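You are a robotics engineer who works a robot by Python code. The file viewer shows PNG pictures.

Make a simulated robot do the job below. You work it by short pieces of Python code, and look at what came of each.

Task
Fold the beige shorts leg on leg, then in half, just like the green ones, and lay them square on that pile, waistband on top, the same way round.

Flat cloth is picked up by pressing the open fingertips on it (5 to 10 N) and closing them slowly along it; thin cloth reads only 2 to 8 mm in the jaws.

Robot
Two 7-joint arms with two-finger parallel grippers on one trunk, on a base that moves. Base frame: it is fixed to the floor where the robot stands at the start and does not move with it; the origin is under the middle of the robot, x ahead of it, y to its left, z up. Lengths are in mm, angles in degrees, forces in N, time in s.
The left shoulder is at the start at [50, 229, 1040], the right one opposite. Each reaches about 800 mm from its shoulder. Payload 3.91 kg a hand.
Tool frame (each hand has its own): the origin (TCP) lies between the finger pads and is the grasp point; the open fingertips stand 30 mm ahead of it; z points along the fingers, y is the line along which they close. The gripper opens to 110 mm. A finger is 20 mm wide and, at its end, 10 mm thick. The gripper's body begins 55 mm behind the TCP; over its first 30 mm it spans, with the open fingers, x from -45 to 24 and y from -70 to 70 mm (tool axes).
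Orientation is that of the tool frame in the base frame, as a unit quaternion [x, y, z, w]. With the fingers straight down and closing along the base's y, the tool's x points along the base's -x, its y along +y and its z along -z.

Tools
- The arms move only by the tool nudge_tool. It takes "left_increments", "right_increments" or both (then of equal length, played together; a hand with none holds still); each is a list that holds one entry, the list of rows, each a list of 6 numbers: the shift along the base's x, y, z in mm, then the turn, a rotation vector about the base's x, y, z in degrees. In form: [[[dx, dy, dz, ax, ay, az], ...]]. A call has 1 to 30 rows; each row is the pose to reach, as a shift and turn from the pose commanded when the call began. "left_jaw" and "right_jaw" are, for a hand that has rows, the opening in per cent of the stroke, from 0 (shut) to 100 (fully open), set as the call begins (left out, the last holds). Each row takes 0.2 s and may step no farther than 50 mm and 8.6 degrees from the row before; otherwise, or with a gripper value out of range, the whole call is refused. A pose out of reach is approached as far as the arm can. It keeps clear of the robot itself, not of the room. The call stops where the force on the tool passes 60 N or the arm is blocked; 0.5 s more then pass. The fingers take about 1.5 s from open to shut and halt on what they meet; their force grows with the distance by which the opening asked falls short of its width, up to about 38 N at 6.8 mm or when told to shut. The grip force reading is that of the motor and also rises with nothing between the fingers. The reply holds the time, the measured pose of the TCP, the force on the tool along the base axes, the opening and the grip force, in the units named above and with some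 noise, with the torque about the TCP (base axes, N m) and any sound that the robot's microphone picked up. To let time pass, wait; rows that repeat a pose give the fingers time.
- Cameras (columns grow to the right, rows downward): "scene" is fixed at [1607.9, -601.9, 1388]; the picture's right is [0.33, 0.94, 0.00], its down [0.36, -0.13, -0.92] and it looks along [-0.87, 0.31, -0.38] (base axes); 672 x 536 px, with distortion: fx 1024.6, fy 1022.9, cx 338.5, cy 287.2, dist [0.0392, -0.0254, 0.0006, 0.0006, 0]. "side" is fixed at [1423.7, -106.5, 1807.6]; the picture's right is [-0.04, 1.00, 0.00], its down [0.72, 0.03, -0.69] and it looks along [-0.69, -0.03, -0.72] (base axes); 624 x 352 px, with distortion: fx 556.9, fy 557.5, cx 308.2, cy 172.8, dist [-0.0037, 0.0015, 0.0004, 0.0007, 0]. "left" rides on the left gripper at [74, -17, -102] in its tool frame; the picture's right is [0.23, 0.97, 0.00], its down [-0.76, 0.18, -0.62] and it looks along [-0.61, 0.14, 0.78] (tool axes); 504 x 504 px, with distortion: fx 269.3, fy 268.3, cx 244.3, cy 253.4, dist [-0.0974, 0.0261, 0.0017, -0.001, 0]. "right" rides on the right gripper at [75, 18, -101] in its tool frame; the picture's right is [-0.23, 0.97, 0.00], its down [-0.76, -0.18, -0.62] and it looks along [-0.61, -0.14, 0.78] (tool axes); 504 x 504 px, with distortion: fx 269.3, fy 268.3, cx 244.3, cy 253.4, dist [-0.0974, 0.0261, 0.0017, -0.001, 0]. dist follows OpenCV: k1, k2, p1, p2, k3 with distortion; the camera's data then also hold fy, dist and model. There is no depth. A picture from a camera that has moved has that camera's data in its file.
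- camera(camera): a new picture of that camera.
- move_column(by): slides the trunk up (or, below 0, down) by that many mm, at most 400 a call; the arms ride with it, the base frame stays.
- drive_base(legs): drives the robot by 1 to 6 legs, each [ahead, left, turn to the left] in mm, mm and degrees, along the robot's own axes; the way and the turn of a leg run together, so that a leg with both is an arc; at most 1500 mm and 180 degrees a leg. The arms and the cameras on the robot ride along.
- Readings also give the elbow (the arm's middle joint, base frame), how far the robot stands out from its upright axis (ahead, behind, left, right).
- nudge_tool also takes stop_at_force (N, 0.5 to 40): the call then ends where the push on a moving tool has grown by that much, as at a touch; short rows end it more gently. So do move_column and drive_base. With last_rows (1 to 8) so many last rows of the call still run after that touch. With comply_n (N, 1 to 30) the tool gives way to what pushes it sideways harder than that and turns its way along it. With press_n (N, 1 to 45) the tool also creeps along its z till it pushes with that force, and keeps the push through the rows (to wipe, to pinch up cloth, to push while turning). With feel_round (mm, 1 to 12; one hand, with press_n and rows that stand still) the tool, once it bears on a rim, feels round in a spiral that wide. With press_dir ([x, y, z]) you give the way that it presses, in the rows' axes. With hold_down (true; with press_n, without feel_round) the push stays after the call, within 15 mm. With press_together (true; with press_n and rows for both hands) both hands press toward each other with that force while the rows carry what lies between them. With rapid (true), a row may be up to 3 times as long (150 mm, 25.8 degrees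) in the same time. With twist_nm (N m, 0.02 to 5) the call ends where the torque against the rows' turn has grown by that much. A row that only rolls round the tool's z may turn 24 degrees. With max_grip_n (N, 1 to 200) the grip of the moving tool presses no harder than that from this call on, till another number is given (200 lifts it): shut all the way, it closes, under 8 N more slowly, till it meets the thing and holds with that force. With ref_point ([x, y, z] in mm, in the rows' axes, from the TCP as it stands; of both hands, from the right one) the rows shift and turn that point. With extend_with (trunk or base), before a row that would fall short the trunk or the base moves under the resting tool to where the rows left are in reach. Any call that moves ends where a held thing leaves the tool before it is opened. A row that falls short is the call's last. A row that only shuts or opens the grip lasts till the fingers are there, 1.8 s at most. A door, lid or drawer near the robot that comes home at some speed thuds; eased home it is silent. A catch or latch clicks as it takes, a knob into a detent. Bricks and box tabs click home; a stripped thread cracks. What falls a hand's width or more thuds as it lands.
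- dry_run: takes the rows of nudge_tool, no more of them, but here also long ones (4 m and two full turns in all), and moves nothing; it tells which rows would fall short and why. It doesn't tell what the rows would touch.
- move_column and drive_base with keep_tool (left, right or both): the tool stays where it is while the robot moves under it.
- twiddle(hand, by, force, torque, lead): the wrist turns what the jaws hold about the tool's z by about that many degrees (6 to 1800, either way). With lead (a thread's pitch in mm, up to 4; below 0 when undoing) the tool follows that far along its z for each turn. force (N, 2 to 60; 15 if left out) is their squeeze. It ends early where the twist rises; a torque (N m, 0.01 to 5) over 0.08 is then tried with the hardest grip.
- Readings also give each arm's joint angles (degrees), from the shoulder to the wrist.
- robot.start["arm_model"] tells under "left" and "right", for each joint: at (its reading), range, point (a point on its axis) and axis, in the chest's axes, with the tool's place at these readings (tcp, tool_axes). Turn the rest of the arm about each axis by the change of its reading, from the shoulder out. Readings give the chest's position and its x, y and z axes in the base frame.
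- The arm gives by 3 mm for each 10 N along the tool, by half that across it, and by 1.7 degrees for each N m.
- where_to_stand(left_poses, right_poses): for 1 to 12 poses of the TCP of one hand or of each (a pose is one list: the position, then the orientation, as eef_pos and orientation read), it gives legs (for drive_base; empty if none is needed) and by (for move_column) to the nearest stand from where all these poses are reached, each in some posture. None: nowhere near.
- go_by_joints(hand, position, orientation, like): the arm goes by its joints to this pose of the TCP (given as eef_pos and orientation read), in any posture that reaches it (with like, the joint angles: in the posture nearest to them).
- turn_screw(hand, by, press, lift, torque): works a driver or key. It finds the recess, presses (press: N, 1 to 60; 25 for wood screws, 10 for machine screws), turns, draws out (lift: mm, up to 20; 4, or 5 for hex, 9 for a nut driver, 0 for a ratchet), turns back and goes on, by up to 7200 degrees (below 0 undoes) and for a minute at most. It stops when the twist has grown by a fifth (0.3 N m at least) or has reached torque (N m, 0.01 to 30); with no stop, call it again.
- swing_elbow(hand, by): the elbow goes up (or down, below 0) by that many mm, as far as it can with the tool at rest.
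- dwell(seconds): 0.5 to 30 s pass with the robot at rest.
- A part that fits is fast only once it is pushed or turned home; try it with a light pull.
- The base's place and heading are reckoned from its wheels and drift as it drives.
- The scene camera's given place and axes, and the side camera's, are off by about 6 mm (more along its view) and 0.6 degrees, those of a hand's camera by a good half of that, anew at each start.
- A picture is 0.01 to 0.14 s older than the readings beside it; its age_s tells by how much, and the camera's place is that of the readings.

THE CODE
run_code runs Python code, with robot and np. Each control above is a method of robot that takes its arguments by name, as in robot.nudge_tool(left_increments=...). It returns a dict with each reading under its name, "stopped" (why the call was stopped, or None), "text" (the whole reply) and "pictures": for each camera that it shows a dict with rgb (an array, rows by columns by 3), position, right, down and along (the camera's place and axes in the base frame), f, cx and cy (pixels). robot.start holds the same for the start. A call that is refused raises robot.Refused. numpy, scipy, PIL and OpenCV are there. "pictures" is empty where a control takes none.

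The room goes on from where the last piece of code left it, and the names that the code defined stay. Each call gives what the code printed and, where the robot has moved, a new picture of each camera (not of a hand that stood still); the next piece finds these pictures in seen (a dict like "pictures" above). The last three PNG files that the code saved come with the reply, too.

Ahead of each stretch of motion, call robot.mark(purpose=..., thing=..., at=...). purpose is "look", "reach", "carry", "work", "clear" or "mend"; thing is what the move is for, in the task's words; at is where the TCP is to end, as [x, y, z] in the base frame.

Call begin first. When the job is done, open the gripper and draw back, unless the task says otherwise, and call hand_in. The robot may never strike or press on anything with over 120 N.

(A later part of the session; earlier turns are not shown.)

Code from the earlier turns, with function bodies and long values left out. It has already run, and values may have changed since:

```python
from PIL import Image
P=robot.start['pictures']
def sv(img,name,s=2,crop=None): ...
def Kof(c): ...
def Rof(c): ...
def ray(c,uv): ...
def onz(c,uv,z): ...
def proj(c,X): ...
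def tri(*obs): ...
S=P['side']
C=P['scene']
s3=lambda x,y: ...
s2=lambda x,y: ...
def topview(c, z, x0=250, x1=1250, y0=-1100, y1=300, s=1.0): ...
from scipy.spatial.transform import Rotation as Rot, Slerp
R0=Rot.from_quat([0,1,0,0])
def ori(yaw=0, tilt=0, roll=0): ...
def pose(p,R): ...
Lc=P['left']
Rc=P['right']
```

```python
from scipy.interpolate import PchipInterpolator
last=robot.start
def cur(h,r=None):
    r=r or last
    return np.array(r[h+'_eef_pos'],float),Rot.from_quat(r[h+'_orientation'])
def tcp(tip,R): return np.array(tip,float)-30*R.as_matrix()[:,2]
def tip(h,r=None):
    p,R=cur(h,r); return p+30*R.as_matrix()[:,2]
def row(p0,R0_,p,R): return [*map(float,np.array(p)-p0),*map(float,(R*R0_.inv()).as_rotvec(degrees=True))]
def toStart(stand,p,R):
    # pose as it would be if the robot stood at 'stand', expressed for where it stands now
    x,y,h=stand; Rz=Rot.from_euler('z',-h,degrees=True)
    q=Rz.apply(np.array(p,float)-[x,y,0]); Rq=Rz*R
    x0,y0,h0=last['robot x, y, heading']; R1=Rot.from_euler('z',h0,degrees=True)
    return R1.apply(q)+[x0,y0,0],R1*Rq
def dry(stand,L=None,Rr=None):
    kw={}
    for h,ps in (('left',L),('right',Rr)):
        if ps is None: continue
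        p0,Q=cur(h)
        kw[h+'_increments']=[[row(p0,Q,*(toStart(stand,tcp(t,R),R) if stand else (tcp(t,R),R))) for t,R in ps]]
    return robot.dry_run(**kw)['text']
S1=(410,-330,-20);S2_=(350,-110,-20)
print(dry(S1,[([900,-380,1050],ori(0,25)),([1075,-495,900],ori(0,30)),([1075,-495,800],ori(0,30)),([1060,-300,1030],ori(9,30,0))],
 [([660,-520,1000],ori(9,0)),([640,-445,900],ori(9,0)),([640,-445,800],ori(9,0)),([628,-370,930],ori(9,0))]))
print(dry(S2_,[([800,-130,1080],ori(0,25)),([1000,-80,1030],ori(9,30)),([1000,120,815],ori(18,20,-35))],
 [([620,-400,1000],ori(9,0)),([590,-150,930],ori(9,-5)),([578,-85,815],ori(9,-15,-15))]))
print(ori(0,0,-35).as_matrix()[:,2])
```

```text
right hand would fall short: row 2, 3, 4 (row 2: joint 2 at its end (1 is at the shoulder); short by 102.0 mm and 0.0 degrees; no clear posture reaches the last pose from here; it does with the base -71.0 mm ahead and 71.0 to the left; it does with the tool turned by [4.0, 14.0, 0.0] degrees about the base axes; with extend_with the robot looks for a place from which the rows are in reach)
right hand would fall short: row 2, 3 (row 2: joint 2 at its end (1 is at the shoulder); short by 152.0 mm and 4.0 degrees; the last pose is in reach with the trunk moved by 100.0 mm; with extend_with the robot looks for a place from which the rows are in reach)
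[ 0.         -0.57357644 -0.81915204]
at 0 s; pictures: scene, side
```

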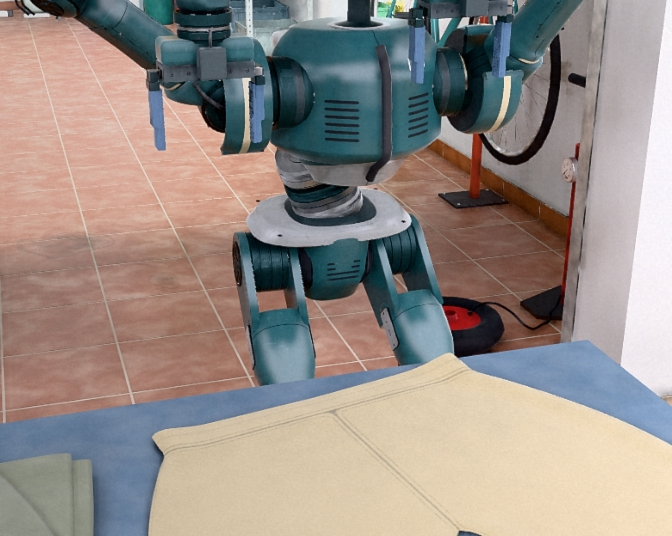

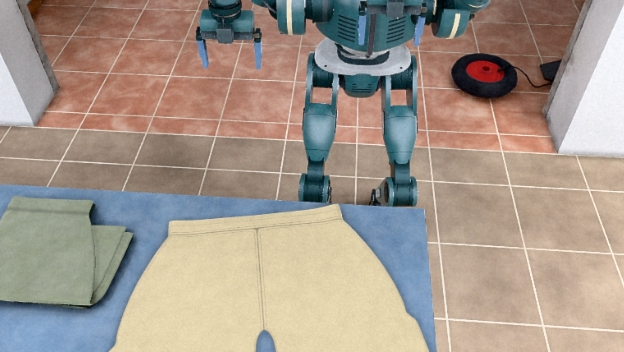

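```python
from scipy.optimize import least_squares
AM=robot.start['arm_model']
def rotm(a,t):
    a=np.asarray(a)/np.linalg.norm(a);K=np.array([[0,-a[2],a[1]],[a[2],0,-a[0]],[-a[1],a[0],0]])
    return np.eye(3)+np.sin(t)*K+(1-np.cos(t))*K@K
def fk(h,q):
    m=AM[h];R=np.eye(3);t=np.zeros(3);pts=[]
    for i in range(7):
        p=np.array(m['point'][i]);pts.append(R@p+t)
        Ri=rotm(m['axis'][i],np.radians(q[i]-m['at'][i]))
        t=t+R@(p-Ri@p);R=R@Ri
    return R@np.array(m['tcp'])+t,R@np.array(m['tool_axes']).T,pts
def chestpose(stand,zc,p,R):
    x,y,h=stand;Rz=Rot.from_euler('z',-h,degrees=True)
    return Rz.apply(np.array(p,float)-[x,y,zc]),(Rz*R).as_matrix()
def ik(h,p,Rm,q0,w=0.02,elb=None):
    lo,hi=np.array(AM[h]['range']).T
    def f(q):
        a,B,pts=fk(h,q)
        r=[a-p,300*Rot.from_matrix(B@Rm.T).as_rotvec(),w*(q-q0)]
        if elb is not None: r.append([0.1*(pts[3][2]-elb)])
        return np.concatenate(r)
    s=least_squares(f,np.clip(q0,lo+1,hi-1),bounds=(lo,hi))
    return s.x,np.linalg.norm(s.fun[:6]),fk(h,s.x)[2]
def scan(h,stand,zc,t,R,seeds=None):
    p,Rm=chestpose(stand,zc,tcp(t,R),R)
    print(h,'tcp in chest',p.round(),'wrist',(p-190*Rm[:,2]).round())
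    sg=1 if h=='left' else -1
    for ez in (-150,-75,0,75,150,225):
        q0=np.array([90+ez/4,45,-sg*90,80,-sg*20,80,-sg*100.]) if seeds is None else np.array(seeds,float)
        best=None
        for q5 in (-80,0,80):
          for q7 in (-100,0,100):
            q0[4]=q5;q0[6]=q7
            q,e,pts=ik(h,p,Rm,q0,0.005,ez)
            sc=e+0.05*abs(pts[3][2]-ez)
            if q[5]<0: sc+=1
            if best is None or sc<best[0]-0.3: best=(sc,q,e,pts)
        print('   ',best[1].round(),round(best[2],1),best[3][3].round())
print(fk('right',AM['right']['at'])[:2])
scan('right',S1,1040,[640,-445,800],ori(9,0))
scan('right',S2_,1040,[578,-85,815],ori(9,-15,-15))
scan('left',S1,1040,[1075,-495,800],ori(0,30))
scan('left',S2_,1040,[1000,120,815],ori(18,20,-35))
```

```text
(array([ 372.2, -329.3,   45.3]), array([[-1.    , -0.0018, -0.0049],
       [-0.0019,  1.    ,  0.0032],
       [ 0.0049,  0.0032, -1.    ]]))
right tcp in chest [ 255.  -29. -210.] wrist [255. -29. -20.]
    [  61.   16.  -71.  131. -106.  115. -102.] 0.1 [ 318. -297. -142.]
    [  -9.    3.  -21.  141. -164.  115.  172.] 164.9 [  18. -237. -309.]
    [136. -23. 147. 144.  82.  60.  57.] 234.4 [ 262. -118.  198.]
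    [137. -23. 147. 144.  82.  60.  57.] 234.4 [ 261. -118.  199.]
    [137. -23. 147. 144.  82.  60.  57.] 234.4 [ 260. -118.  200.]
    [137. -23. 147. 144.  81.  60.  57.] 234.4 [ 260. -118.  201.]
right tcp in chest [ 209.  112. -197.] wrist [229. 177. -20.]
    [ 76. -20. -86.  94. -87. 115. -90.] 1.0 [ 327. -104.  -65.]
    [ 77. -20. -86.  94. -87. 115. -90.] 0.1 [ 327. -104.  -64.]
    [ 90. -20. -94.  94. -76. 102. -92.] 0.0 [ 334. -104.   -0.]
    [140. -23. 147. 144.  69.  58.  71.] 410.6 [ 250. -118.  210.]
    [140. -23. 147. 144.  68.  58.  71.] 410.6 [ 249. -118.  211.]
    [ 170.  147.  126.  144. -164.  103. -141.] 318.5 [  15. -384. -267.]
left tcp in chest [ 667.   67. -214.] wrist [578.  35. -49.]
    [  58.  -17.  -11.   53.  161.   88. -143.] 0.1 [ 310.  134. -142.]
    [  75.    4.  -68.   53. -142.   83. -116.] 0.0 [351. 231. -75.]
    [  91.    5. -103.   53. -110.   70. -105.] 0.0 [361. 236.   0.]
    [ 107.   -6. -146.   53.  -68.   49. -106.] 0.0 [348. 183.  75.]
    [ 108.   -7. -147.   53.  -67.   48. -106.] 1.0 [347. 181.  78.]
    [ 108.   -7. -147.   53.  -67.   48. -106.] 1.9 [347. 182.  79.]
left tcp in chest [ 514.  445. -202.] wrist [400. 486. -56.]
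    [  16.   58.    1.   96. -110.   72. -130.] 0.0 [ 114.  493. -150.]
    [  23.   75.  -21.   96.  -97.   55. -126.] 0.0 [103. 526. -75.]
    [  95.   83. -106.   96.  -84.   40. -126.] 0.0 [108. 534.  -0.]
    [ 130.   78. -147.   96.  -76.   33. -128.] 0.3 [117. 530.  35.]
    [-36. 130.  -8.  96.  15.  14. 164.] 0.0 [182. 467. 150.]
    [-41. 147. -21.  96.  67.  27. 126.] 0.3 [232. 404. 181.]
at 0 s; pictures: none, as the robot has not moved
```

```python
def unit(v): v=np.array(v,float); return v/np.linalg.norm(v)
def ang_about(a,u,v):
    u=u-a*(a@u);v=v-a*(a@v);return np.arctan2(a@np.cross(u,v),u@v)
def dec3(a,b,c,M):
    # M=R(a,t1)R(b,t2)R(c,t3)
    a,b,c=unit(a),unit(b),unit(c)
    A=a@(c-b*(b@c));B=a@np.cross(b,c);Cc=a@M@c-(a@b)*(b@c)
    n=np.hypot(A,B);ph=np.arctan2(B,A);d=np.arccos(np.clip(Cc/n,-1,1));out=[]
    for t2 in (ph+d,ph-d):
        t1=ang_about(a,rotm(b,t2)@c,M@c)
        N=(rotm(a,t1)@rotm(b,t2)).T@M
        u=unit(np.cross(c,b));t3=ang_about(c,u,N@u)
        out.append(np.degrees([t1,t2,t3]))
    return out
def wrap(q): return (q+180)%360-180
def aik(h,p,Rm,psi):
    m=AM[h];pt=np.array(m['point']);ax=[unit(a) for a in m['axis']];at=np.array(m['at'])
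    Sx,E0,W0=pt[1],pt[3],pt[5];T0=np.array(m['tool_axes']).T
    l1=np.linalg.norm(E0-Sx);l2=np.linalg.norm(W0-E0)
    W=p-190*Rm[:,2];D=np.linalg.norm(W-Sx)
    if D>l1+l2-1: return []
    q4=180-np.degrees(np.arccos(np.clip((l1*l1+l2*l2-D*D)/(2*l1*l2),-1,1)))
    d=(W-Sx)/D;aa=(l1*l1-l2*l2+D*D)/(2*D);r=np.sqrt(max(l1*l1-aa*aa,0))
    up=unit(np.array([0,0,1.])-d*d[2]);out=np.cross(up,d)*(1 if h=='left' else -1)
    E=Sx+d*aa+r*(np.cos(np.radians(psi))*out+np.sin(np.radians(psi))*up)
    def fr(u,v): u=unit(u);n=unit(np.cross(u,v));return np.array([u,n,np.cross(u,n)]).T
    M=fr(E-Sx,W-E)@fr(E0-Sx,W0-E0).T
    q40=np.degrees(np.arccos(unit(E0-Sx)@unit(W0-E0)))
    M4=M@rotm(ax[3],np.radians(q4-q40));N=M4.T@Rm@T0.T
    res=[];lo,hi=np.array(m['range']).T
    for s in dec3(ax[0],ax[1],ax[2],M):
        for w in dec3(ax[4],ax[5],ax[6],N):
            q=wrap(at+np.r_[s,q4-q40,w])
            res.append((min((q-lo).min(),(hi-q).min()),q,E))
    return res
def scan(h,stand,zc,t,R,psis=range(-60,91,15),minm=0):
    p,Rm=chestpose(stand,zc,tcp(t,R),R)
    print(h,'tcp in chest',p.round(),'wrist',(p-190*Rm[:,2]).round())
    for psi in psis:
        for mg,q,E in aik(h,p,Rm,psi):
            if mg>minm: print('   ',psi,q.round().astype(int),round(mg),E.round())
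scan('right',S1,1040,[640,-445,800],ori(9,0))
scan('right',S2_,1040,[578,-85,815],ori(9,-15,-15))
scan('right',S2_,1140,[578,-85,815],ori(9,-15,-15))
scan('left',S1,1040,[1075,-495,800],ori(0,30))
scan('left',S2_,1040,[1000,120,815],ori(18,20,-35))
scan('right',(-2.4,-.8,0),1040,[372,-329,1055],ori(0,0))
```

```text
right tcp in chest [ 255.  -29. -210.] wrist [255. -29. -20.]
    -15 [  74   19  -82  132 -100  102  -99] 12 [ 338. -312.  -80.]
    -15 [  74   19  -82  132   80 -102   81] 12 [ 338. -312.  -80.]
    0 [ 88  20 -93 132 -94  88 -97] 12 [ 348. -315.  -11.]
    0 [ 88  20 -93 132  86 -88  83] 12 [ 348. -315.  -11.]
    15 [ 102   18 -104  132  -88   75  -97] 12 [ 345. -305.   59.]
    15 [ 102   18 -104  132   92  -75   83] 12 [ 345. -305.   59.]
    30 [ 115   13 -114  132  -82   61  -98] 12 [ 330. -283.  124.]
    30 [ 115   13 -114  132   98  -61   82] 12 [ 330. -283.  124.]
    45 [ 127    7 -123  132  -74   47 -102] 12 [ 303. -249.  179.]
    45 [ 127    7 -123  132  106  -47   78] 12 [ 303. -249.  179.]
    60 [ 138   -1 -130  132  -62   34 -110] 12 [ 266. -207.  222.]
    60 [ 138   -1 -130  132  118  -34   70] 12 [ 266. -207.  222.]
    75 [ 148  -10 -136  132  -40   23 -128] 11 [ 222. -159.  249.]
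    75 [ 148  -10 -136  132  140  -23   52] 11 [ 222. -159.  249.]
    90 [ 157  -20 -140  132    0   18 -165] 3 [ 174. -109.  258.]
right tcp in chest [ 209.  112. -197.] wrist [229. 177. -20.]
    0 [ 88 -20 -92  94 -78 104 -91] 3 [ 334. -104.  -10.]
    0 [  88  -20  -92   94  102 -104   89] 3 [ 334. -104.  -10.]
    15 [100 -21 -99  94 -68  93 -94] 2 [329. -99.  44.]
    15 [100 -21 -99  94 112 -93  86] 2 [329. -99.  44.]
right tcp in chest [ 209.  112. -297.] wrist [ 229.  177. -120.]
    -15 [ 68 -19 -98  90 -98 107 -95] 4 [ 315. -111. -112.]
    -15 [  68  -19  -98   90   82 -107   85] 4 [ 315. -111. -112.]
    0 [  78  -21 -105   90  -87   96  -94] 2 [ 326. -101.  -62.]
    0 [  78  -21 -105   90   93  -96   86] 2 [ 326. -101.  -62.]
left tcp in chest [ 667.   67. -214.] wrist [578.  35. -49.]
    -60 [ 63  -5 -37  53   8 -89  50] 18 [ 331.  188. -126.]
    -45 [  67   -1  -50   53 -159   88 -123] 5 [ 341.  210. -108.]
    -45 [ 67  -1 -50  53  21 -88  57] 22 [ 341.  210. -108.]
    -30 [  73    3  -64   53 -146   85 -117] 18 [349. 227. -83.]
    -30 [ 73   3 -64  53  34 -85  63] 26 [349. 227. -83.]
    -15 [  79    5  -78   53 -133   80 -112] 28 [356. 237. -55.]
    -15 [ 79   5 -78  53  47 -80  68] 28 [356. 237. -55.]
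    0 [  85    6  -92   53 -121   75 -108] 29 [359. 240. -25.]
    0 [ 85   6 -92  53  59 -75  72] 29 [359. 240. -25.]
    15 [  92    5 -106   53 -108   69 -105] 28 [361. 235.   5.]
    15 [  92    5 -106   53   72  -69   75] 28 [361. 235.   5.]
    30 [  98    2 -120   53  -95   62 -104] 25 [359. 223.  33.]
    30 [  98    2 -120   53   85  -62   76] 25 [359. 223.  33.]
    45 [ 103   -2 -133   53  -82   55 -104] 14 [354. 205.  57.]
    45 [ 103   -2 -133   53   98  -55   76] 14 [354. 205.  57.]
    60 [ 107   -7 -146   53  -67   49 -106] 1 [348. 182.  76.]
    60 [ 107   -7 -146   53  113  -49   74] 1 [348. 182.  76.]
left tcp in chest [ 514.  445. -202.] wrist [400. 486. -56.]
    -60 [  20   40   15   96 -125   88 -139] 27 [ 148.  434. -212.]
    -60 [ 20  40  15  96  55 -88  41] 27 [ 148.  434. -212.]
    -45 [  17   51    7   96 -116   79 -134] 36 [ 126.  472. -178.]
    -45 [ 17  51   7  96  64 -79  46] 36 [ 126.  472. -178.]
    -30 [  16   62   -2   96 -107   68 -129] 43 [ 110.  502. -135.]
    -30 [ 16  62  -2  96  73 -68  51] 47 [ 110.  502. -135.]
    -15 [  21   73  -17   96  -99   57 -126] 46 [103. 523. -84.]
    -15 [ 21  73 -17  96  81 -57  54] 48 [103. 523. -84.]
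    0 [  52   82  -58   96  -90   46 -125] 47 [104. 534. -29.]
    0 [ 52  82 -58  96  90 -46  55] 48 [104. 534. -29.]
    15 [ -55  100   40   96  -78   35 -127] 11 [114. 532.  26.]
    15 [-55 100  40  96 102 -35  53] 11 [114. 532.  26.]
    15 [ 125   80 -140   96  -78   35 -127] 7 [114. 532.  26.]
    15 [ 125   80 -140   96  102  -35   53] 7 [114. 532.  26.]
    30 [ -37  110   12   96  -62   24 -135] 29 [132. 518.  77.]
    30 [-37 110  12  96 118 -24  45] 29 [132. 518.  77.]
    45 [ -34  121   -1   96  -30   16 -158] 14 [157. 494. 121.]
    45 [-34 121  -1  96 150 -16  22] 14 [157. 494. 121.]
    60 [-36 132 -10  96  22  15 158] 14 [186. 461. 155.]
    60 [ -36  132  -10   96 -158  -15  -22] 6 [186. 461. 155.]
    75 [-39 143 -17  96  58  22 131] 4 [219. 421. 176.]
    75 [ -39  143  -17   96 -122  -22  -49] 4 [219. 421. 176.]
right tcp in chest [ 374. -328.   45.] wrist [ 374. -328.  235.]
    0 [ -37  117   69  103  -61  110 -139] 5 [ 152. -496.  122.]
    0 [ -37  117   69  103  119 -110   41] 5 [ 152. -496.  122.]
    0 [ 143   63 -111  103  -61  110 -139] 5 [ 152. -496.  122.]
    0 [ 143   63 -111  103  119 -110   41] 5 [ 152. -496.  122.]
    15 [ -19  124   43  103  -54  100 -146] 15 [ 123. -479.  170.]
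    15 [ -19  124   43  103  126 -100   34] 15 [ 123. -479.  170.]
    15 [ 161   56 -137  103  -54  100 -146] 9 [ 123. -479.  170.]
    15 [ 161   56 -137  103  126 -100   34] 9 [ 123. -479.  170.]
    30 [  -8  133   25  103  -45   91 -154] 14 [ 100. -448.  214.]
    30 [ -8 133  25 103 135 -91  26] 14 [ 100. -448.  214.]
    45 [  -3  144   12  103  -36   84 -163] 3 [  85. -406.  253.]
    45 [ -3 144  12 103 144 -84  17] 3 [  85. -406.  253.]
at 0 s; pictures: none, as the robot has not moved
```

```python
def leg_to(x,y,h):
    x0,y0,h0=last['robot x, y, heading'];th=np.radians(h-h0)
    d=Rot.from_euler('z',-h0-(h-h0)/2,degrees=True).apply([x-x0,y-y0,0])
    k=1 if abs(th)<1e-6 else (th/2)/np.sin(th/2)
    return [float(d[0]*k),float(d[1]*k),float(h-h0)]
def show(r):
    print('stopped:',r['stopped'],'t',r['time'],'base',r['robot x, y, heading'],'chest z',r['chest position'][2])
    for h in ('left','right'):
        if h+'_eef_pos' in r:
            print(' ',h,'tip',tip(h,r).round(1),'F',r[h+'_ft_force'],'gap',r[h+'_finger_gap'],'gf',r[h+'_gripper_force'],'q',r[h+'_joint angles'])
lg=leg_to(*S1);print(lg)
robot.mark(purpose='reach',thing='beige shorts',at=[1060,-495,830])
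last=robot.drive_base(legs=[lg]);print(last['text'])
```

```text
[465.66023624849225, -253.87314517398707, -20.0]
time: 7.5
left_eef_pos: [733.9, -403.4, 1139.7]
left_orientation: [0.163, 0.987, -0.001, -0.001]
left_ft_force: [-0.2, 0.0, -0.1]
left_ft_torque: [0.0, -0.03, 0.0]
left_finger_gap: 110.1
left_gripper_force: 0.1
left_joint angles: [140.5, 16.7, -99.0, 88.0, -42.0, 98.3, -108.5]
left_elbow: [721.9, -109.1, 1272.0]
right_eef_pos: [635.0, -743.8, 1085.6]
right_orientation: [0.167, 0.986, 0.002, -0.002]
right_ft_force: [0.0, 0.0, -0.2]
right_ft_torque: [0.01, -0.02, -0.01]
right_finger_gap: 110.1
right_gripper_force: 0.1
right_joint angles: [-12.6, 127.8, 33.6, 102.7, -49.9, 96.3, -149.6]
right_elbow: [341.9, -786.9, 1230.0]
trunk travel left (down, up): [-260.0, 243.0]
robot x, y, heading: [393.8, -309.7, -19.4]
stands out: [420.0, 300.0, 360.0, 540.0]
chest position: [392.1, -310.0, 1040.2]
chest axes: [[0.944, -0.3299, 0.0], [0.3299, 0.944, 0.0], [0.0, 0.0, 1.0]]
stops so far: 1
stopped in leg 1: the robot was blocked (the scanner: something stands in the base's way); the commanded pose is now the measured one
at 7 s; pictures: scene, right, left, side
```

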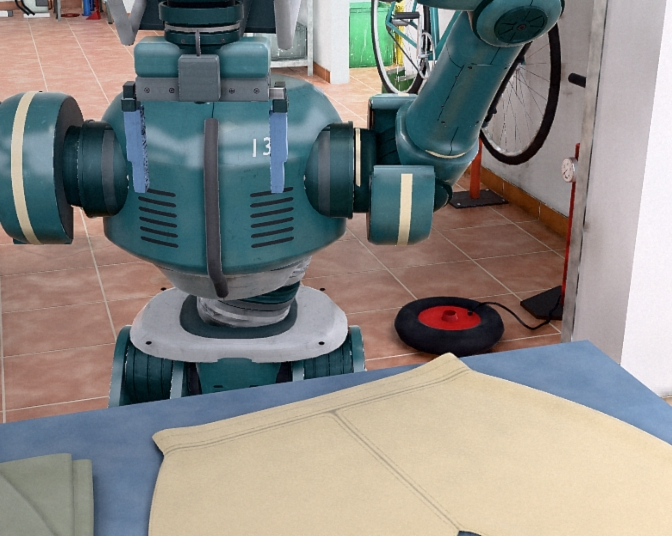

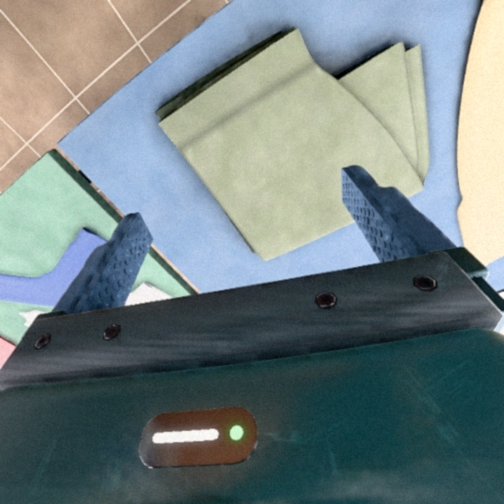

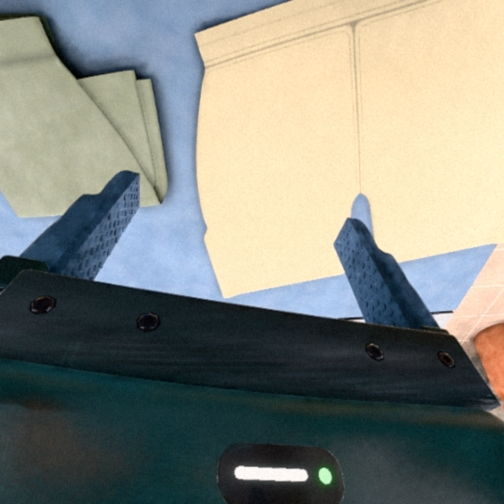

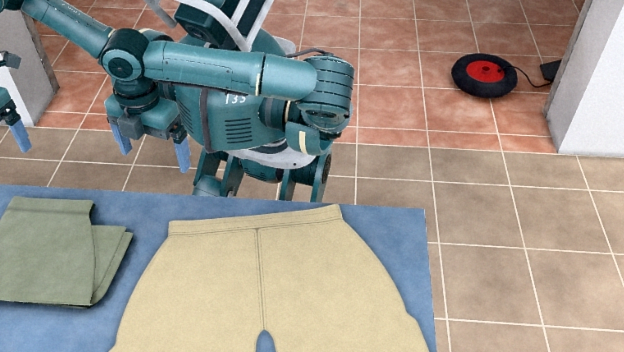

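```python
P1=dict(seen)
Image.fromarray(topview(P1['left'],804,450,1250,-950,250,1.3)).save('t1.png')
Image.fromarray(topview(P1['right'],825,450,1000,-1050,-400,2)).save('t2.png')
sv(P1['right']['rgb'],'g.png',4,(140,10,460,280))
```

```text
at 7 s; pictures: t1.png, t2.png, g.png
```

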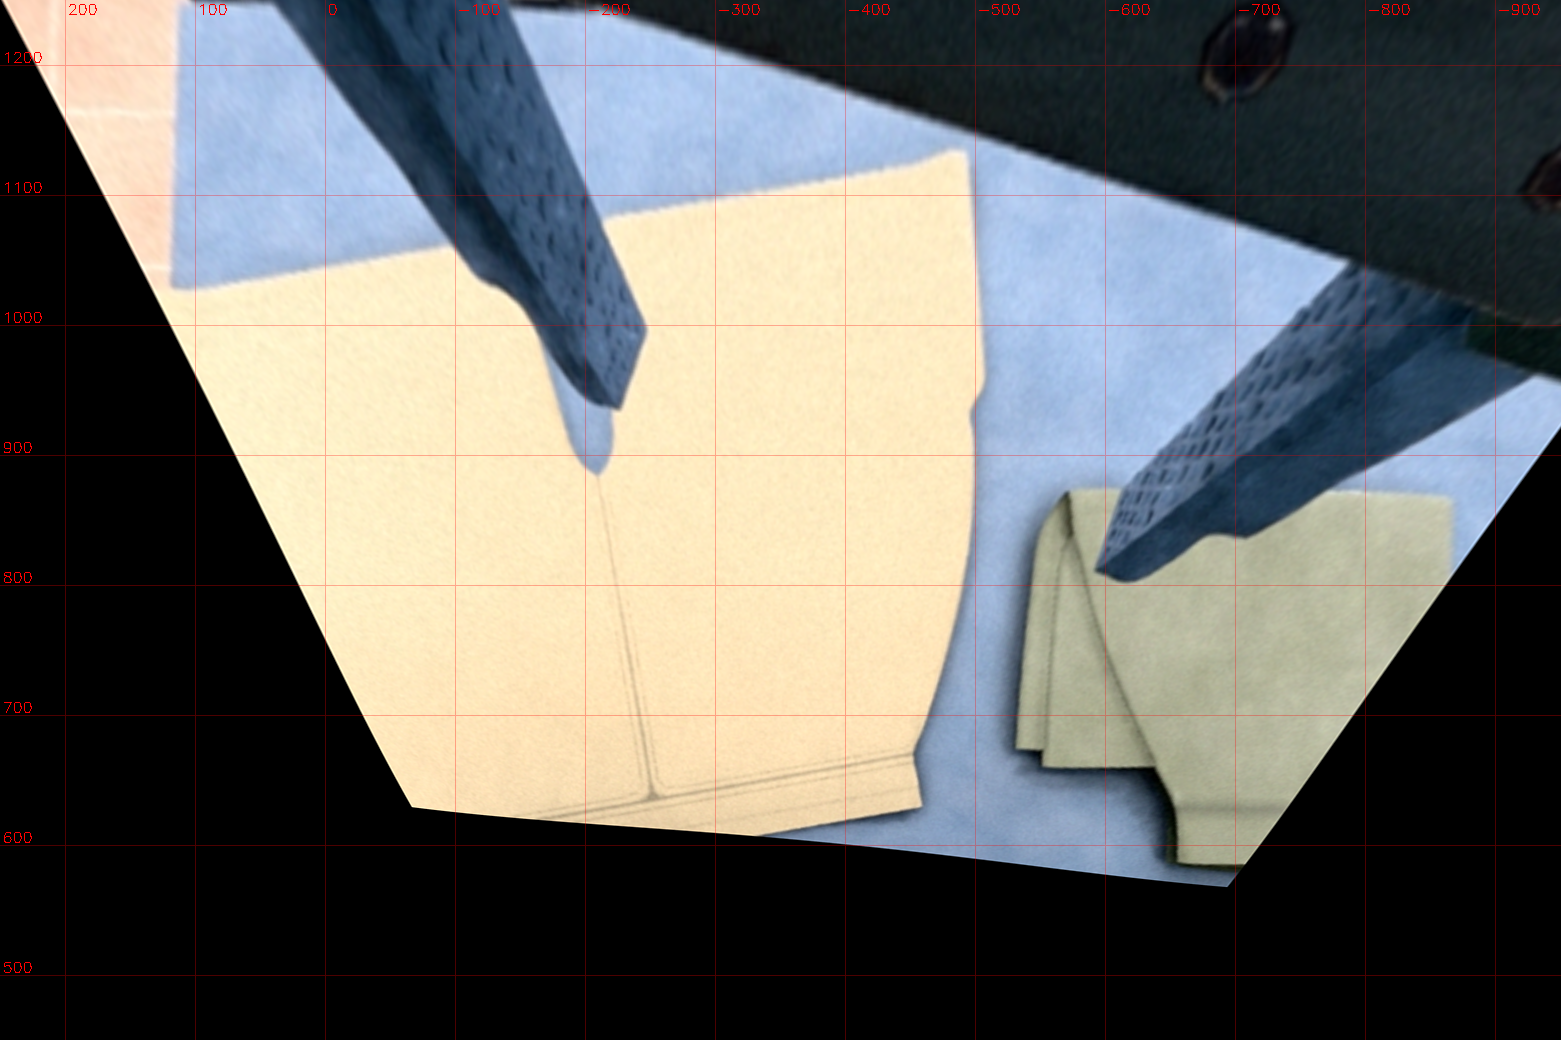

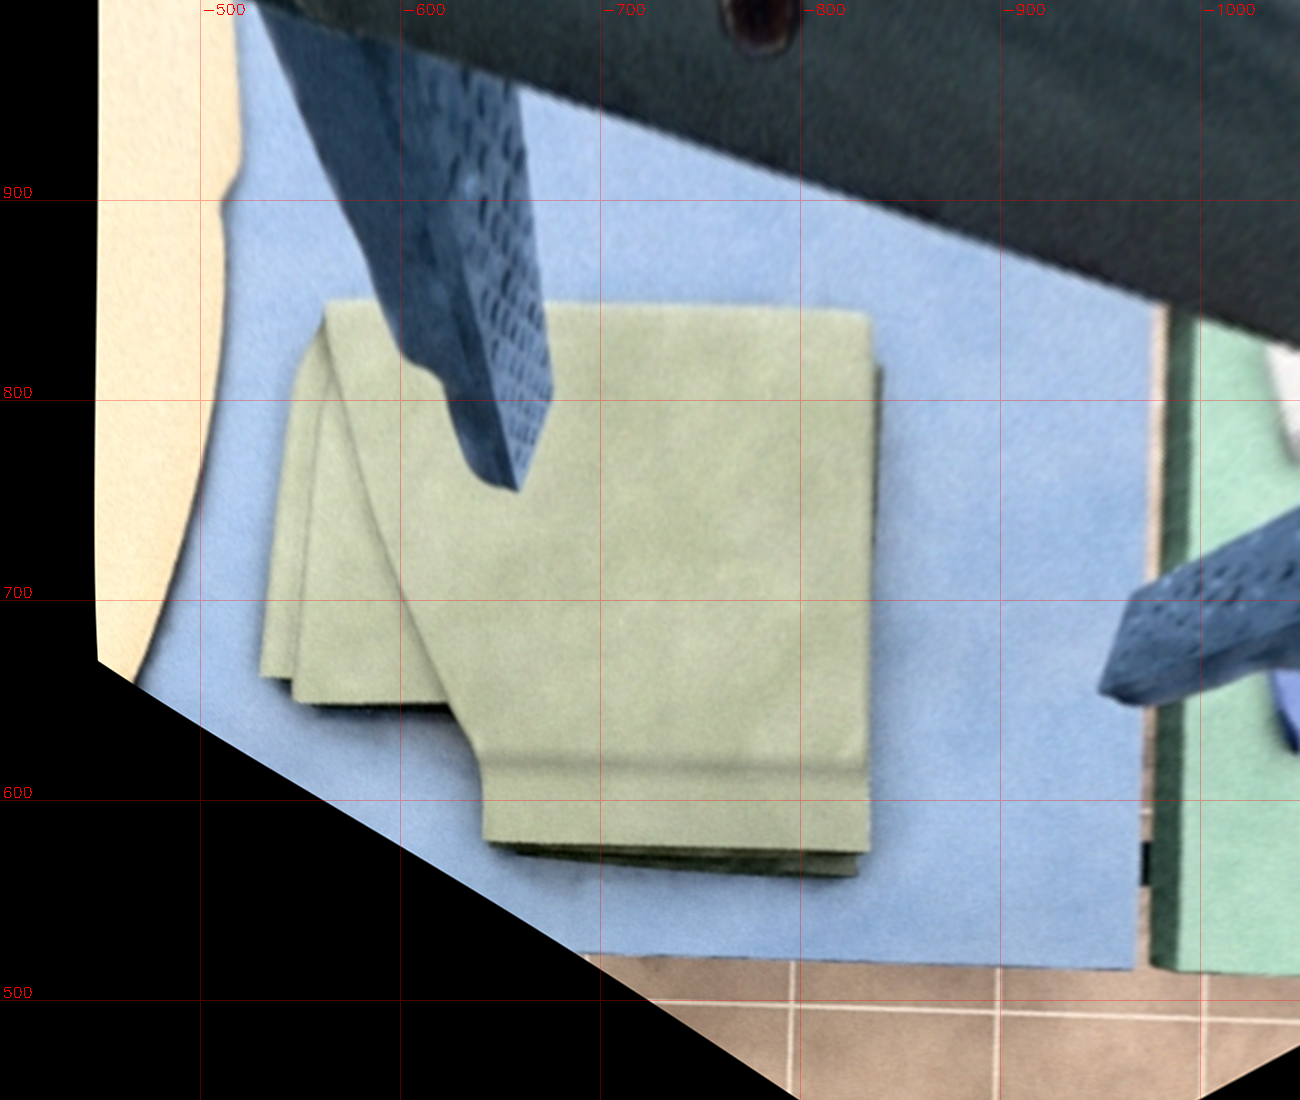

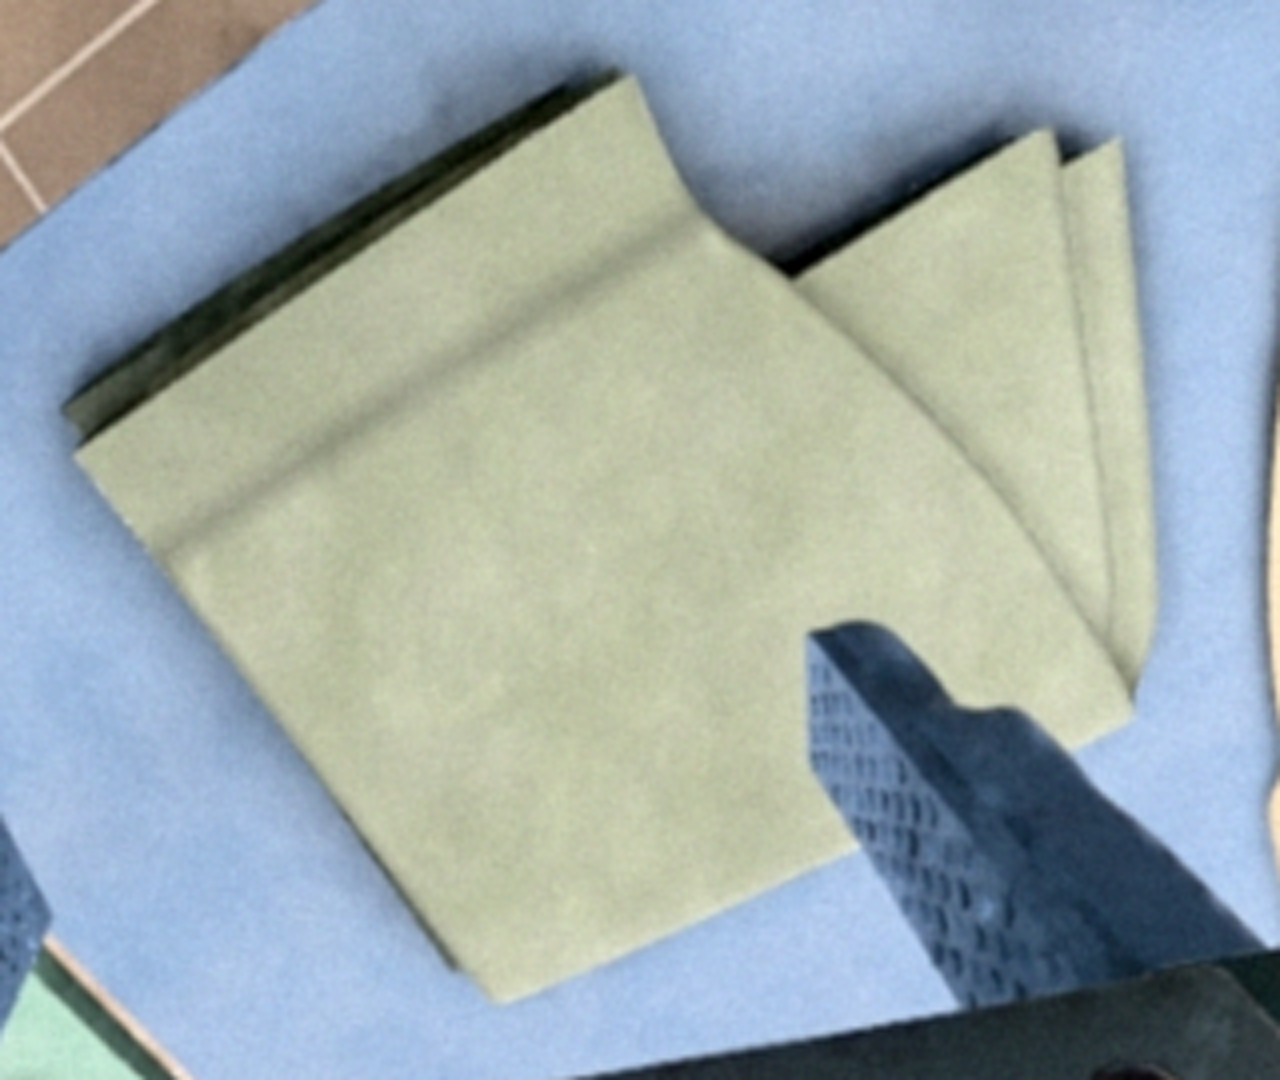

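```python
from scipy.interpolate import CubicSpline
from scipy.spatial.transform import RotationSpline
def curve(h,wps,ts=None):
    t0=tip(h);R0_=cur(h)[1]
    T=np.array([t0]+[w[0] for w in wps],float);Rs=[R0_]+[w[1] for w in wps]
    rv=np.array([(R*R0_.inv()).as_rotvec(degrees=True) for R in Rs])
    if ts is None:
        d=np.maximum(np.linalg.norm(np.diff(T,axis=0),axis=1),4*np.linalg.norm(np.diff(rv,axis=0),axis=1))+1e-3
        ts=np.r_[0,np.cumsum(d)]/d.sum()
    fp=PchipInterpolator(ts,T);fr=PchipInterpolator(ts,rv)
    return lambda s:(fp(s),Rot.from_rotvec(fr(s),degrees=True)*R0_)
def ease(n):
    u=np.linspace(0,1,n+1)[1:];return 0.45*u+0.55*(u*u*(3-2*u))
def mkrows(L=None,Rr=None,step=35,ang=6.5,ts=None,nmin=2):
    cs={h:curve(h,w,ts) for h,w in (('left',L),('right',Rr)) if w}
    for n in range(nmin,31):
        out={};ok=True
        for h,c in cs.items():
            p0,Q=cur(h);rows=[];pp,RR=p0,Q
            for s in ease(n):
                t,R=c(s);p=tcp(t,R)
                if np.linalg.norm(p-pp)>step or np.degrees((R*RR.inv()).magnitude())>ang: ok=False
                rows.append(row(p0,Q,p,R));pp,RR=p,R
            out[h+'_increments']=[rows]
        if ok: break
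    return out
def go(L=None,Rr=None,step=35,ang=6.5,ts=None,nmin=2,dryonly=False,**kw):
    global last
    rows=mkrows(L,Rr,step,ang,ts,nmin)
    d=robot.dry_run(**rows)['text']
    if dryonly or 'short' in d.replace('no row','').replace('none','')and 'would fall short' in d:
        print('DRY:',len(list(rows.values())[0][0]),'rows:',d);return None
    r=robot.nudge_tool(**rows,**kw);last={**last,**r};show(last)
    extra=[l for l in r['text'].split('\n') if not any(l.startswith(k) for k in ('time','left_','right_','trunk','robot x','stands','chest'))]
    if extra: print(extra)
    return r
st=tuple(last['robot x, y, heading'])
scan('left',st,1040,[1101,-468,802],ori(-5,38),range(-30,61,30))
scan('right',st,1040,[647,-425,802],ori(10,0),range(-30,61,15))
go(L=[([950,-450,1010],ori(-10,25)),([1085,-470,880],ori(-5,38))],dryonly=True)
print(robot.dry_run(**mkrows(L=[([950,-450,1010],ori(-10,25)),([1085,-470,880],ori(-5,38)),([1101,-468,800],ori(-5,38))]))['text'])
# green pile corners
PL,PR=P1['left'],P1['right']
g4=lambda x,y:(140+(x+.5)/4-.5,10+(y+.5)/4-.5)
print('g waist L',tri((PL,(42,16)),(PR,g4(634,74))))
print('g hem',tri((PL,(134,70)),(PR,g4(1052,128))))
print('g hem2',tri((PL,(150,78)),(PR,g4(1120,138))))
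print('g fold R',tri((PL,(20,217)),(PR,g4(500,1002))))
print('g fold L',tri((PL,(161,204)),(PR,g4(1134,714))))
```

```text
left tcp in chest [ 702.   81. -214.] wrist [588.  52. -65.]
    -30 [  72    4  -64   50 -151   74 -123] 13 [348. 231. -87.]
    -30 [ 72   4 -64  50  29 -74  57] 27 [348. 231. -87.]
    0 [  84    6  -92   50 -128   66 -113] 29 [359. 243. -33.]
    0 [ 84   6 -92  50  52 -66  67] 29 [359. 243. -33.]
    30 [  96    3 -120   50 -103   55 -106] 26 [360. 227.  22.]
    30 [  96    3 -120   50   77  -55   74] 26 [360. 227.  22.]
right tcp in chest [ 277.  -25. -208.] wrist [277. -25. -18.]
    -15 [  74   19  -81  127  -99  102 -103] 13 [ 339. -313.  -78.]
    -15 [  74   19  -81  127   81 -102   77] 13 [ 339. -313.  -78.]
    0 [  88   20  -92  127  -93   89 -102] 17 [ 348. -317.  -10.]
    0 [ 88  20 -92 127  87 -89  78] 17 [ 348. -317.  -10.]
    15 [ 102   18 -104  127  -87   75 -102] 17 [ 345. -307.   59.]
    15 [ 102   18 -104  127   93  -75   78] 17 [ 345. -307.   59.]
    30 [ 115   14 -115  127  -80   61 -104] 17 [ 330. -285.  122.]
    30 [ 115   14 -115  127  100  -61   76] 17 [ 330. -285.  122.]
    45 [ 127    7 -124  127  -71   48 -108] 17 [ 304. -252.  177.]
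    45 [ 127    7 -124  127  109  -48   72] 17 [ 304. -252.  177.]
    60 [ 137   -1 -132  127  -58   36 -117] 15 [ 269. -209.  219.]
    60 [ 137   -1 -132  127  122  -36   63] 15 [ 269. -209.  219.]
DRY: 15 rows: every row is in reach
every row is in reach
g waist L (array([ 585.3, -640.9,  818.1]), [4.5, 4.5])
g hem (array([ 656.7, -544.1,  818.9]), [4.8, 4.8])
g hem2 (array([ 669.4, -526.1,  816. ]), [4.5, 4.5])
g fold R (array([ 852.2, -836.8,  822.3]), [6.6, 6.6])
g fold L (array([ 859. , -560.7,  820.1]), [6.2, 6.2])
at 7 s; pictures: scene, side
```

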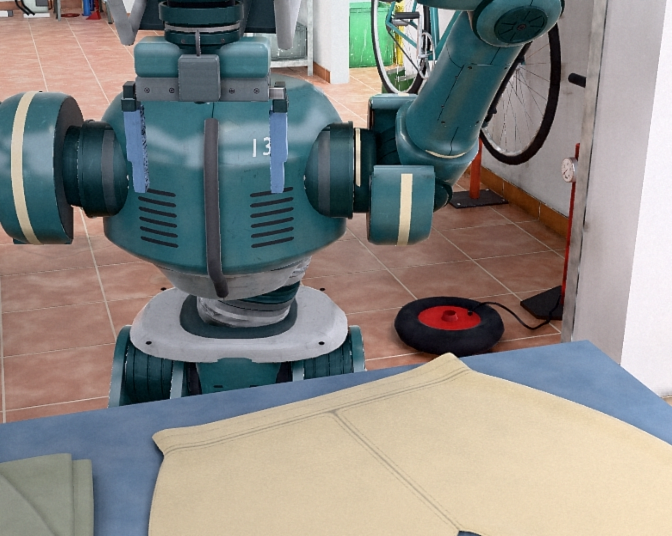

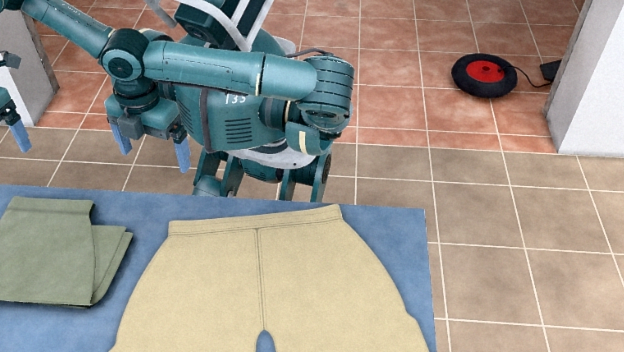

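```python
def go(L=None,Rr=None,step=35,ang=6.5,ts=None,nmin=2,dryonly=False,**kw):
    global last
    rows=mkrows(L,Rr,step,ang,ts,nmin)
    d=robot.dry_run(**rows)['text']
    if dryonly or not d.startswith('every row'):
        print('DRY:',len(list(rows.values())[0][0]),'rows:',d);return None
    return act(**rows,**kw)
def act(**kw):
    global last
    r=robot.nudge_tool(**kw);last={**last,**r};show(last)
    extra=[l for l in r['text'].split('\n') if not any(l.startswith(k) for k in ('time','left_','right_','trunk','robot x','stands','chest'))]
    if extra: print('  ',extra)
    return r
RL=ori(-3,35)
robot.mark(purpose='reach',thing='beige shorts, hem corner of the right leg',at=tcp([1095,-468,850],RL).tolist())
r=go(L=[([950,-450,1010],ori(-10,22)),([1095,-468,850],RL)],step=45,left_jaw=44)
RR=ori(10,0)
robot.mark(purpose='reach',thing='beige shorts, right waistband corner',at=[647,-428,900])
try:
    r=robot.go_by_joints(hand='right',position=tcp([647,-428,870],RR).tolist(),orientation=RR.as_quat().tolist(),like=[105,18,-100,128,-88,82,-102])
    last={**last,**r};show(last);print(r['text'])
except robot.Refused as e: print('refused',e)
```

```text
stopped: None t 10.5 base [393.8, -309.7, -19.4] chest z 1039.6
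  left tip [1094.8 -468.2  850.4] F [0.5, 0.2, -0.3] gap 48.6 gf 0.0 q [103.3, 0.3, -125.9, 47.6, -88.5, 57.4, -111.8]
  right tip [ 634.9 -743.6 1055.7] F [0.1, 0.2, -0.3] gap 110.1 gf 0.1 q [-12.6, 127.8, 33.6, 102.6, -49.8, 96.4, -149.6]
   ["left joints allow a turn about the tool's z of: [60.0, -280.0]", 'stops so far: 1']
stopped: None t 14.8 base [393.8, -309.7, -19.4] chest z 1040.8
  left tip [1094.7 -467.9  850.3] F [0.7, 0.7, -0.1] gap 48.6 gf 0.0 q [103.2, 0.3, -126.1, 47.7, -88.5, 57.2, -111.6]
  right tip [ 647.1 -427.6  870.1] F [-0.2, 0.0, 0.0] gap 110.1 gf 0.0 q [103.0, 20.9, -90.8, 126.6, -77.8, 86.0, -104.0]
time: 14.8
left_eef_pos: [1077.6, -467.0, 874.9]
left_orientation: [0.027, 0.954, -0.007, 0.3]
left_ft_force: [0.7, 0.7, -0.1]
left_ft_torque: [-0.07, 0.07, -0.05]
left_finger_gap: 48.6
left_gripper_force: 0.0
left_joint angles: [103.2, 0.3, -126.1, 47.7, -88.5, 57.2, -111.6]
left_elbow: [797.9, -223.9, 1100.1]
right_eef_pos: [647.2, -427.5, 900.1]
right_orientation: [-0.086, 0.996, -0.001, -0.001]
right_ft_force: [-0.2, 0.0, 0.0]
right_ft_torque: [0.01, -0.02, 0.0]
right_finger_gap: 110.1
right_gripper_force: 0.0
right_joint angles: [103.0, 20.9, -90.8, 126.6, -77.8, 86.0, -104.0]
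right_elbow: [606.0, -725.2, 1107.0]
trunk travel left (down, up): [-260.0, 243.0]
robot x, y, heading: [393.8, -309.7, -19.4]
stands out: [730.0, 300.0, 300.0, 380.0]
chest position: [392.2, -309.7, 1040.8]
chest axes: [[0.944, -0.3299, 0.0], [0.3299, 0.944, -0.0003], [0.0001, 0.0002, 1.0]]
stops so far: 1
at 15 s; pictures: scene, right, left, side
```

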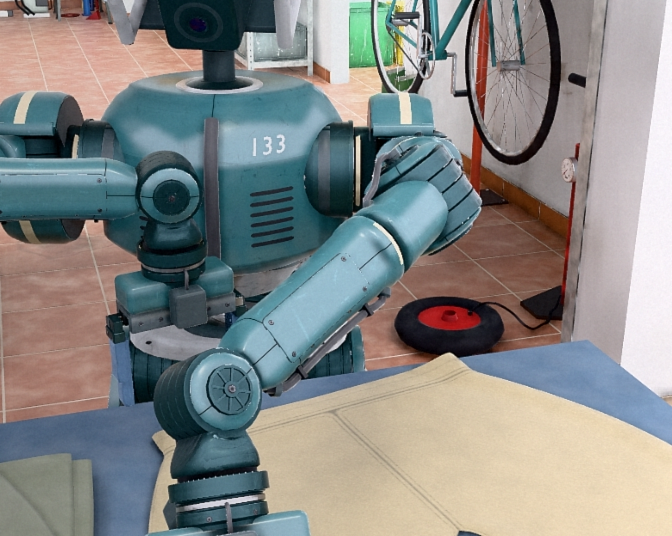

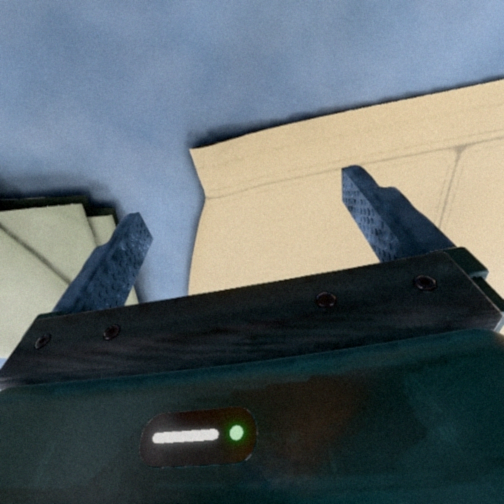

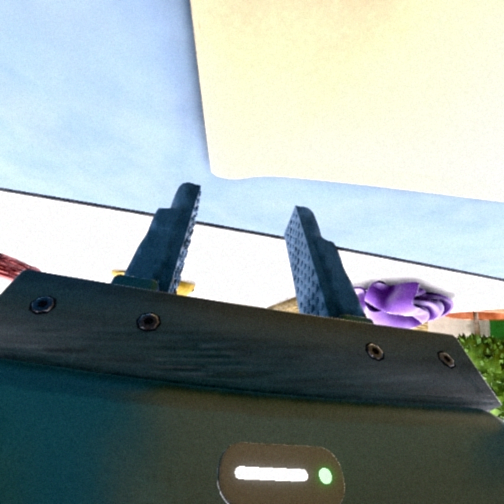

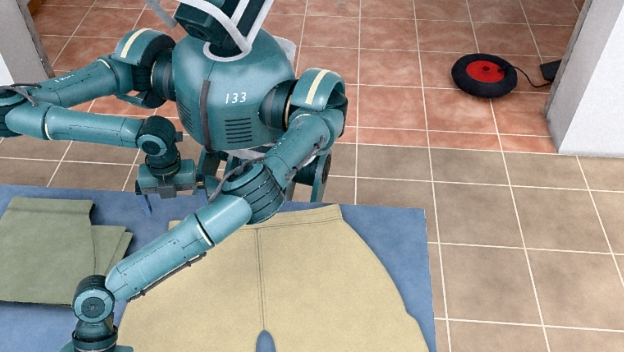

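```python
P2=dict(seen)
print('hem corner',tri((P1['left'],(226,297)),(P2['left'],(212,176))))
for z in (802,806,810): print(z,[onz(P2['left'],p,z).round(1) for p in [(212,176),(205,120),(191,10),(300,179),(500,199)]])
print('waist corner',tri((P1['left'],(195,33)),(P2['right'],(189,149))),tri((P1['left'],(205,66)),(P2['right'],(205,197))))
print('seam',tri((P1['left'],(353,23)),(P2['right'],(460,148))))
for z in (804,812,820): print(z,[onz(P2['right'],p,z).round(1) for p in [(189,149),(205,197),(188,290),(460,148)]])
for h in ('left','right'):
    p,R=cur(h);g=last[h+'_finger_gap']/2
    print(h,proj(P2[h],[p+R.apply([sx*10,sy*g,30]) for sy in (-1,1) for sx in (1,-1)]).round())
sv(P2['left']['rgb'],'l.png',3,(100,50,400,330));sv(P2['right']['rgb'],'r.png',3,(90,70,420,320))
```

```text
hem corner (array([1129.7, -488.9,  807.7]), [3.2, 3.2])
802 [array([1140.9, -492.8,  802. ]), array([1083.1, -498.1,  802. ]), array([1025.7, -503.6,  802. ]), array([1122.9, -428.3,  802. ]), array([1093.6, -285.1,  802. ])]
806 [array([1134.5, -492.3,  806. ]), array([1078.7, -497.4,  806. ]), array([1023.4, -502.6,  806. ]), array([1117.2, -430. ,  806. ]), array([1088.9, -291.8,  806. ])]
810 [array([1128.1, -491.7,  810. ]), array([1074.3, -496.7,  810. ]), array([1021. , -501.7,  810. ]), array([1111.4, -431.7,  810. ]), array([1084.2, -298.5,  810. ])]
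waist corner (array([ 628.4, -462.4,  802.6]), [4.9, 4.9]) (array([ 668.2, -456.4,  800.5]), [5.0, 5.0])
seam (array([ 638.1, -246.9,  783.2]), [2.9, 2.9])
804 [array([ 627.2, -467. ,  804. ]), array([ 666.1, -460.8,  804. ]), array([ 771.4, -494.3,  804. ]), array([ 633.4, -265.9,  804. ])]
812 [array([ 624.9, -465.2,  812. ]), array([ 662.2, -459.3,  812. ]), array([ 763.2, -491.4,  812. ]), array([ 630.8, -272.3,  812. ])]
820 [array([ 622.6, -463.4,  820. ]), array([ 658.3, -457.7,  820. ]), array([ 755.1, -488.5,  820. ]), array([ 628.2, -278.7,  820. ])]
left [[203. 187.]
 [198. 219.]
 [290. 206.]
 [279. 235.]]
right [[147. 221.]
 [161. 248.]
 [345. 180.]
 [345. 213.]]
at 15 s; pictures: l.png, r.png
```

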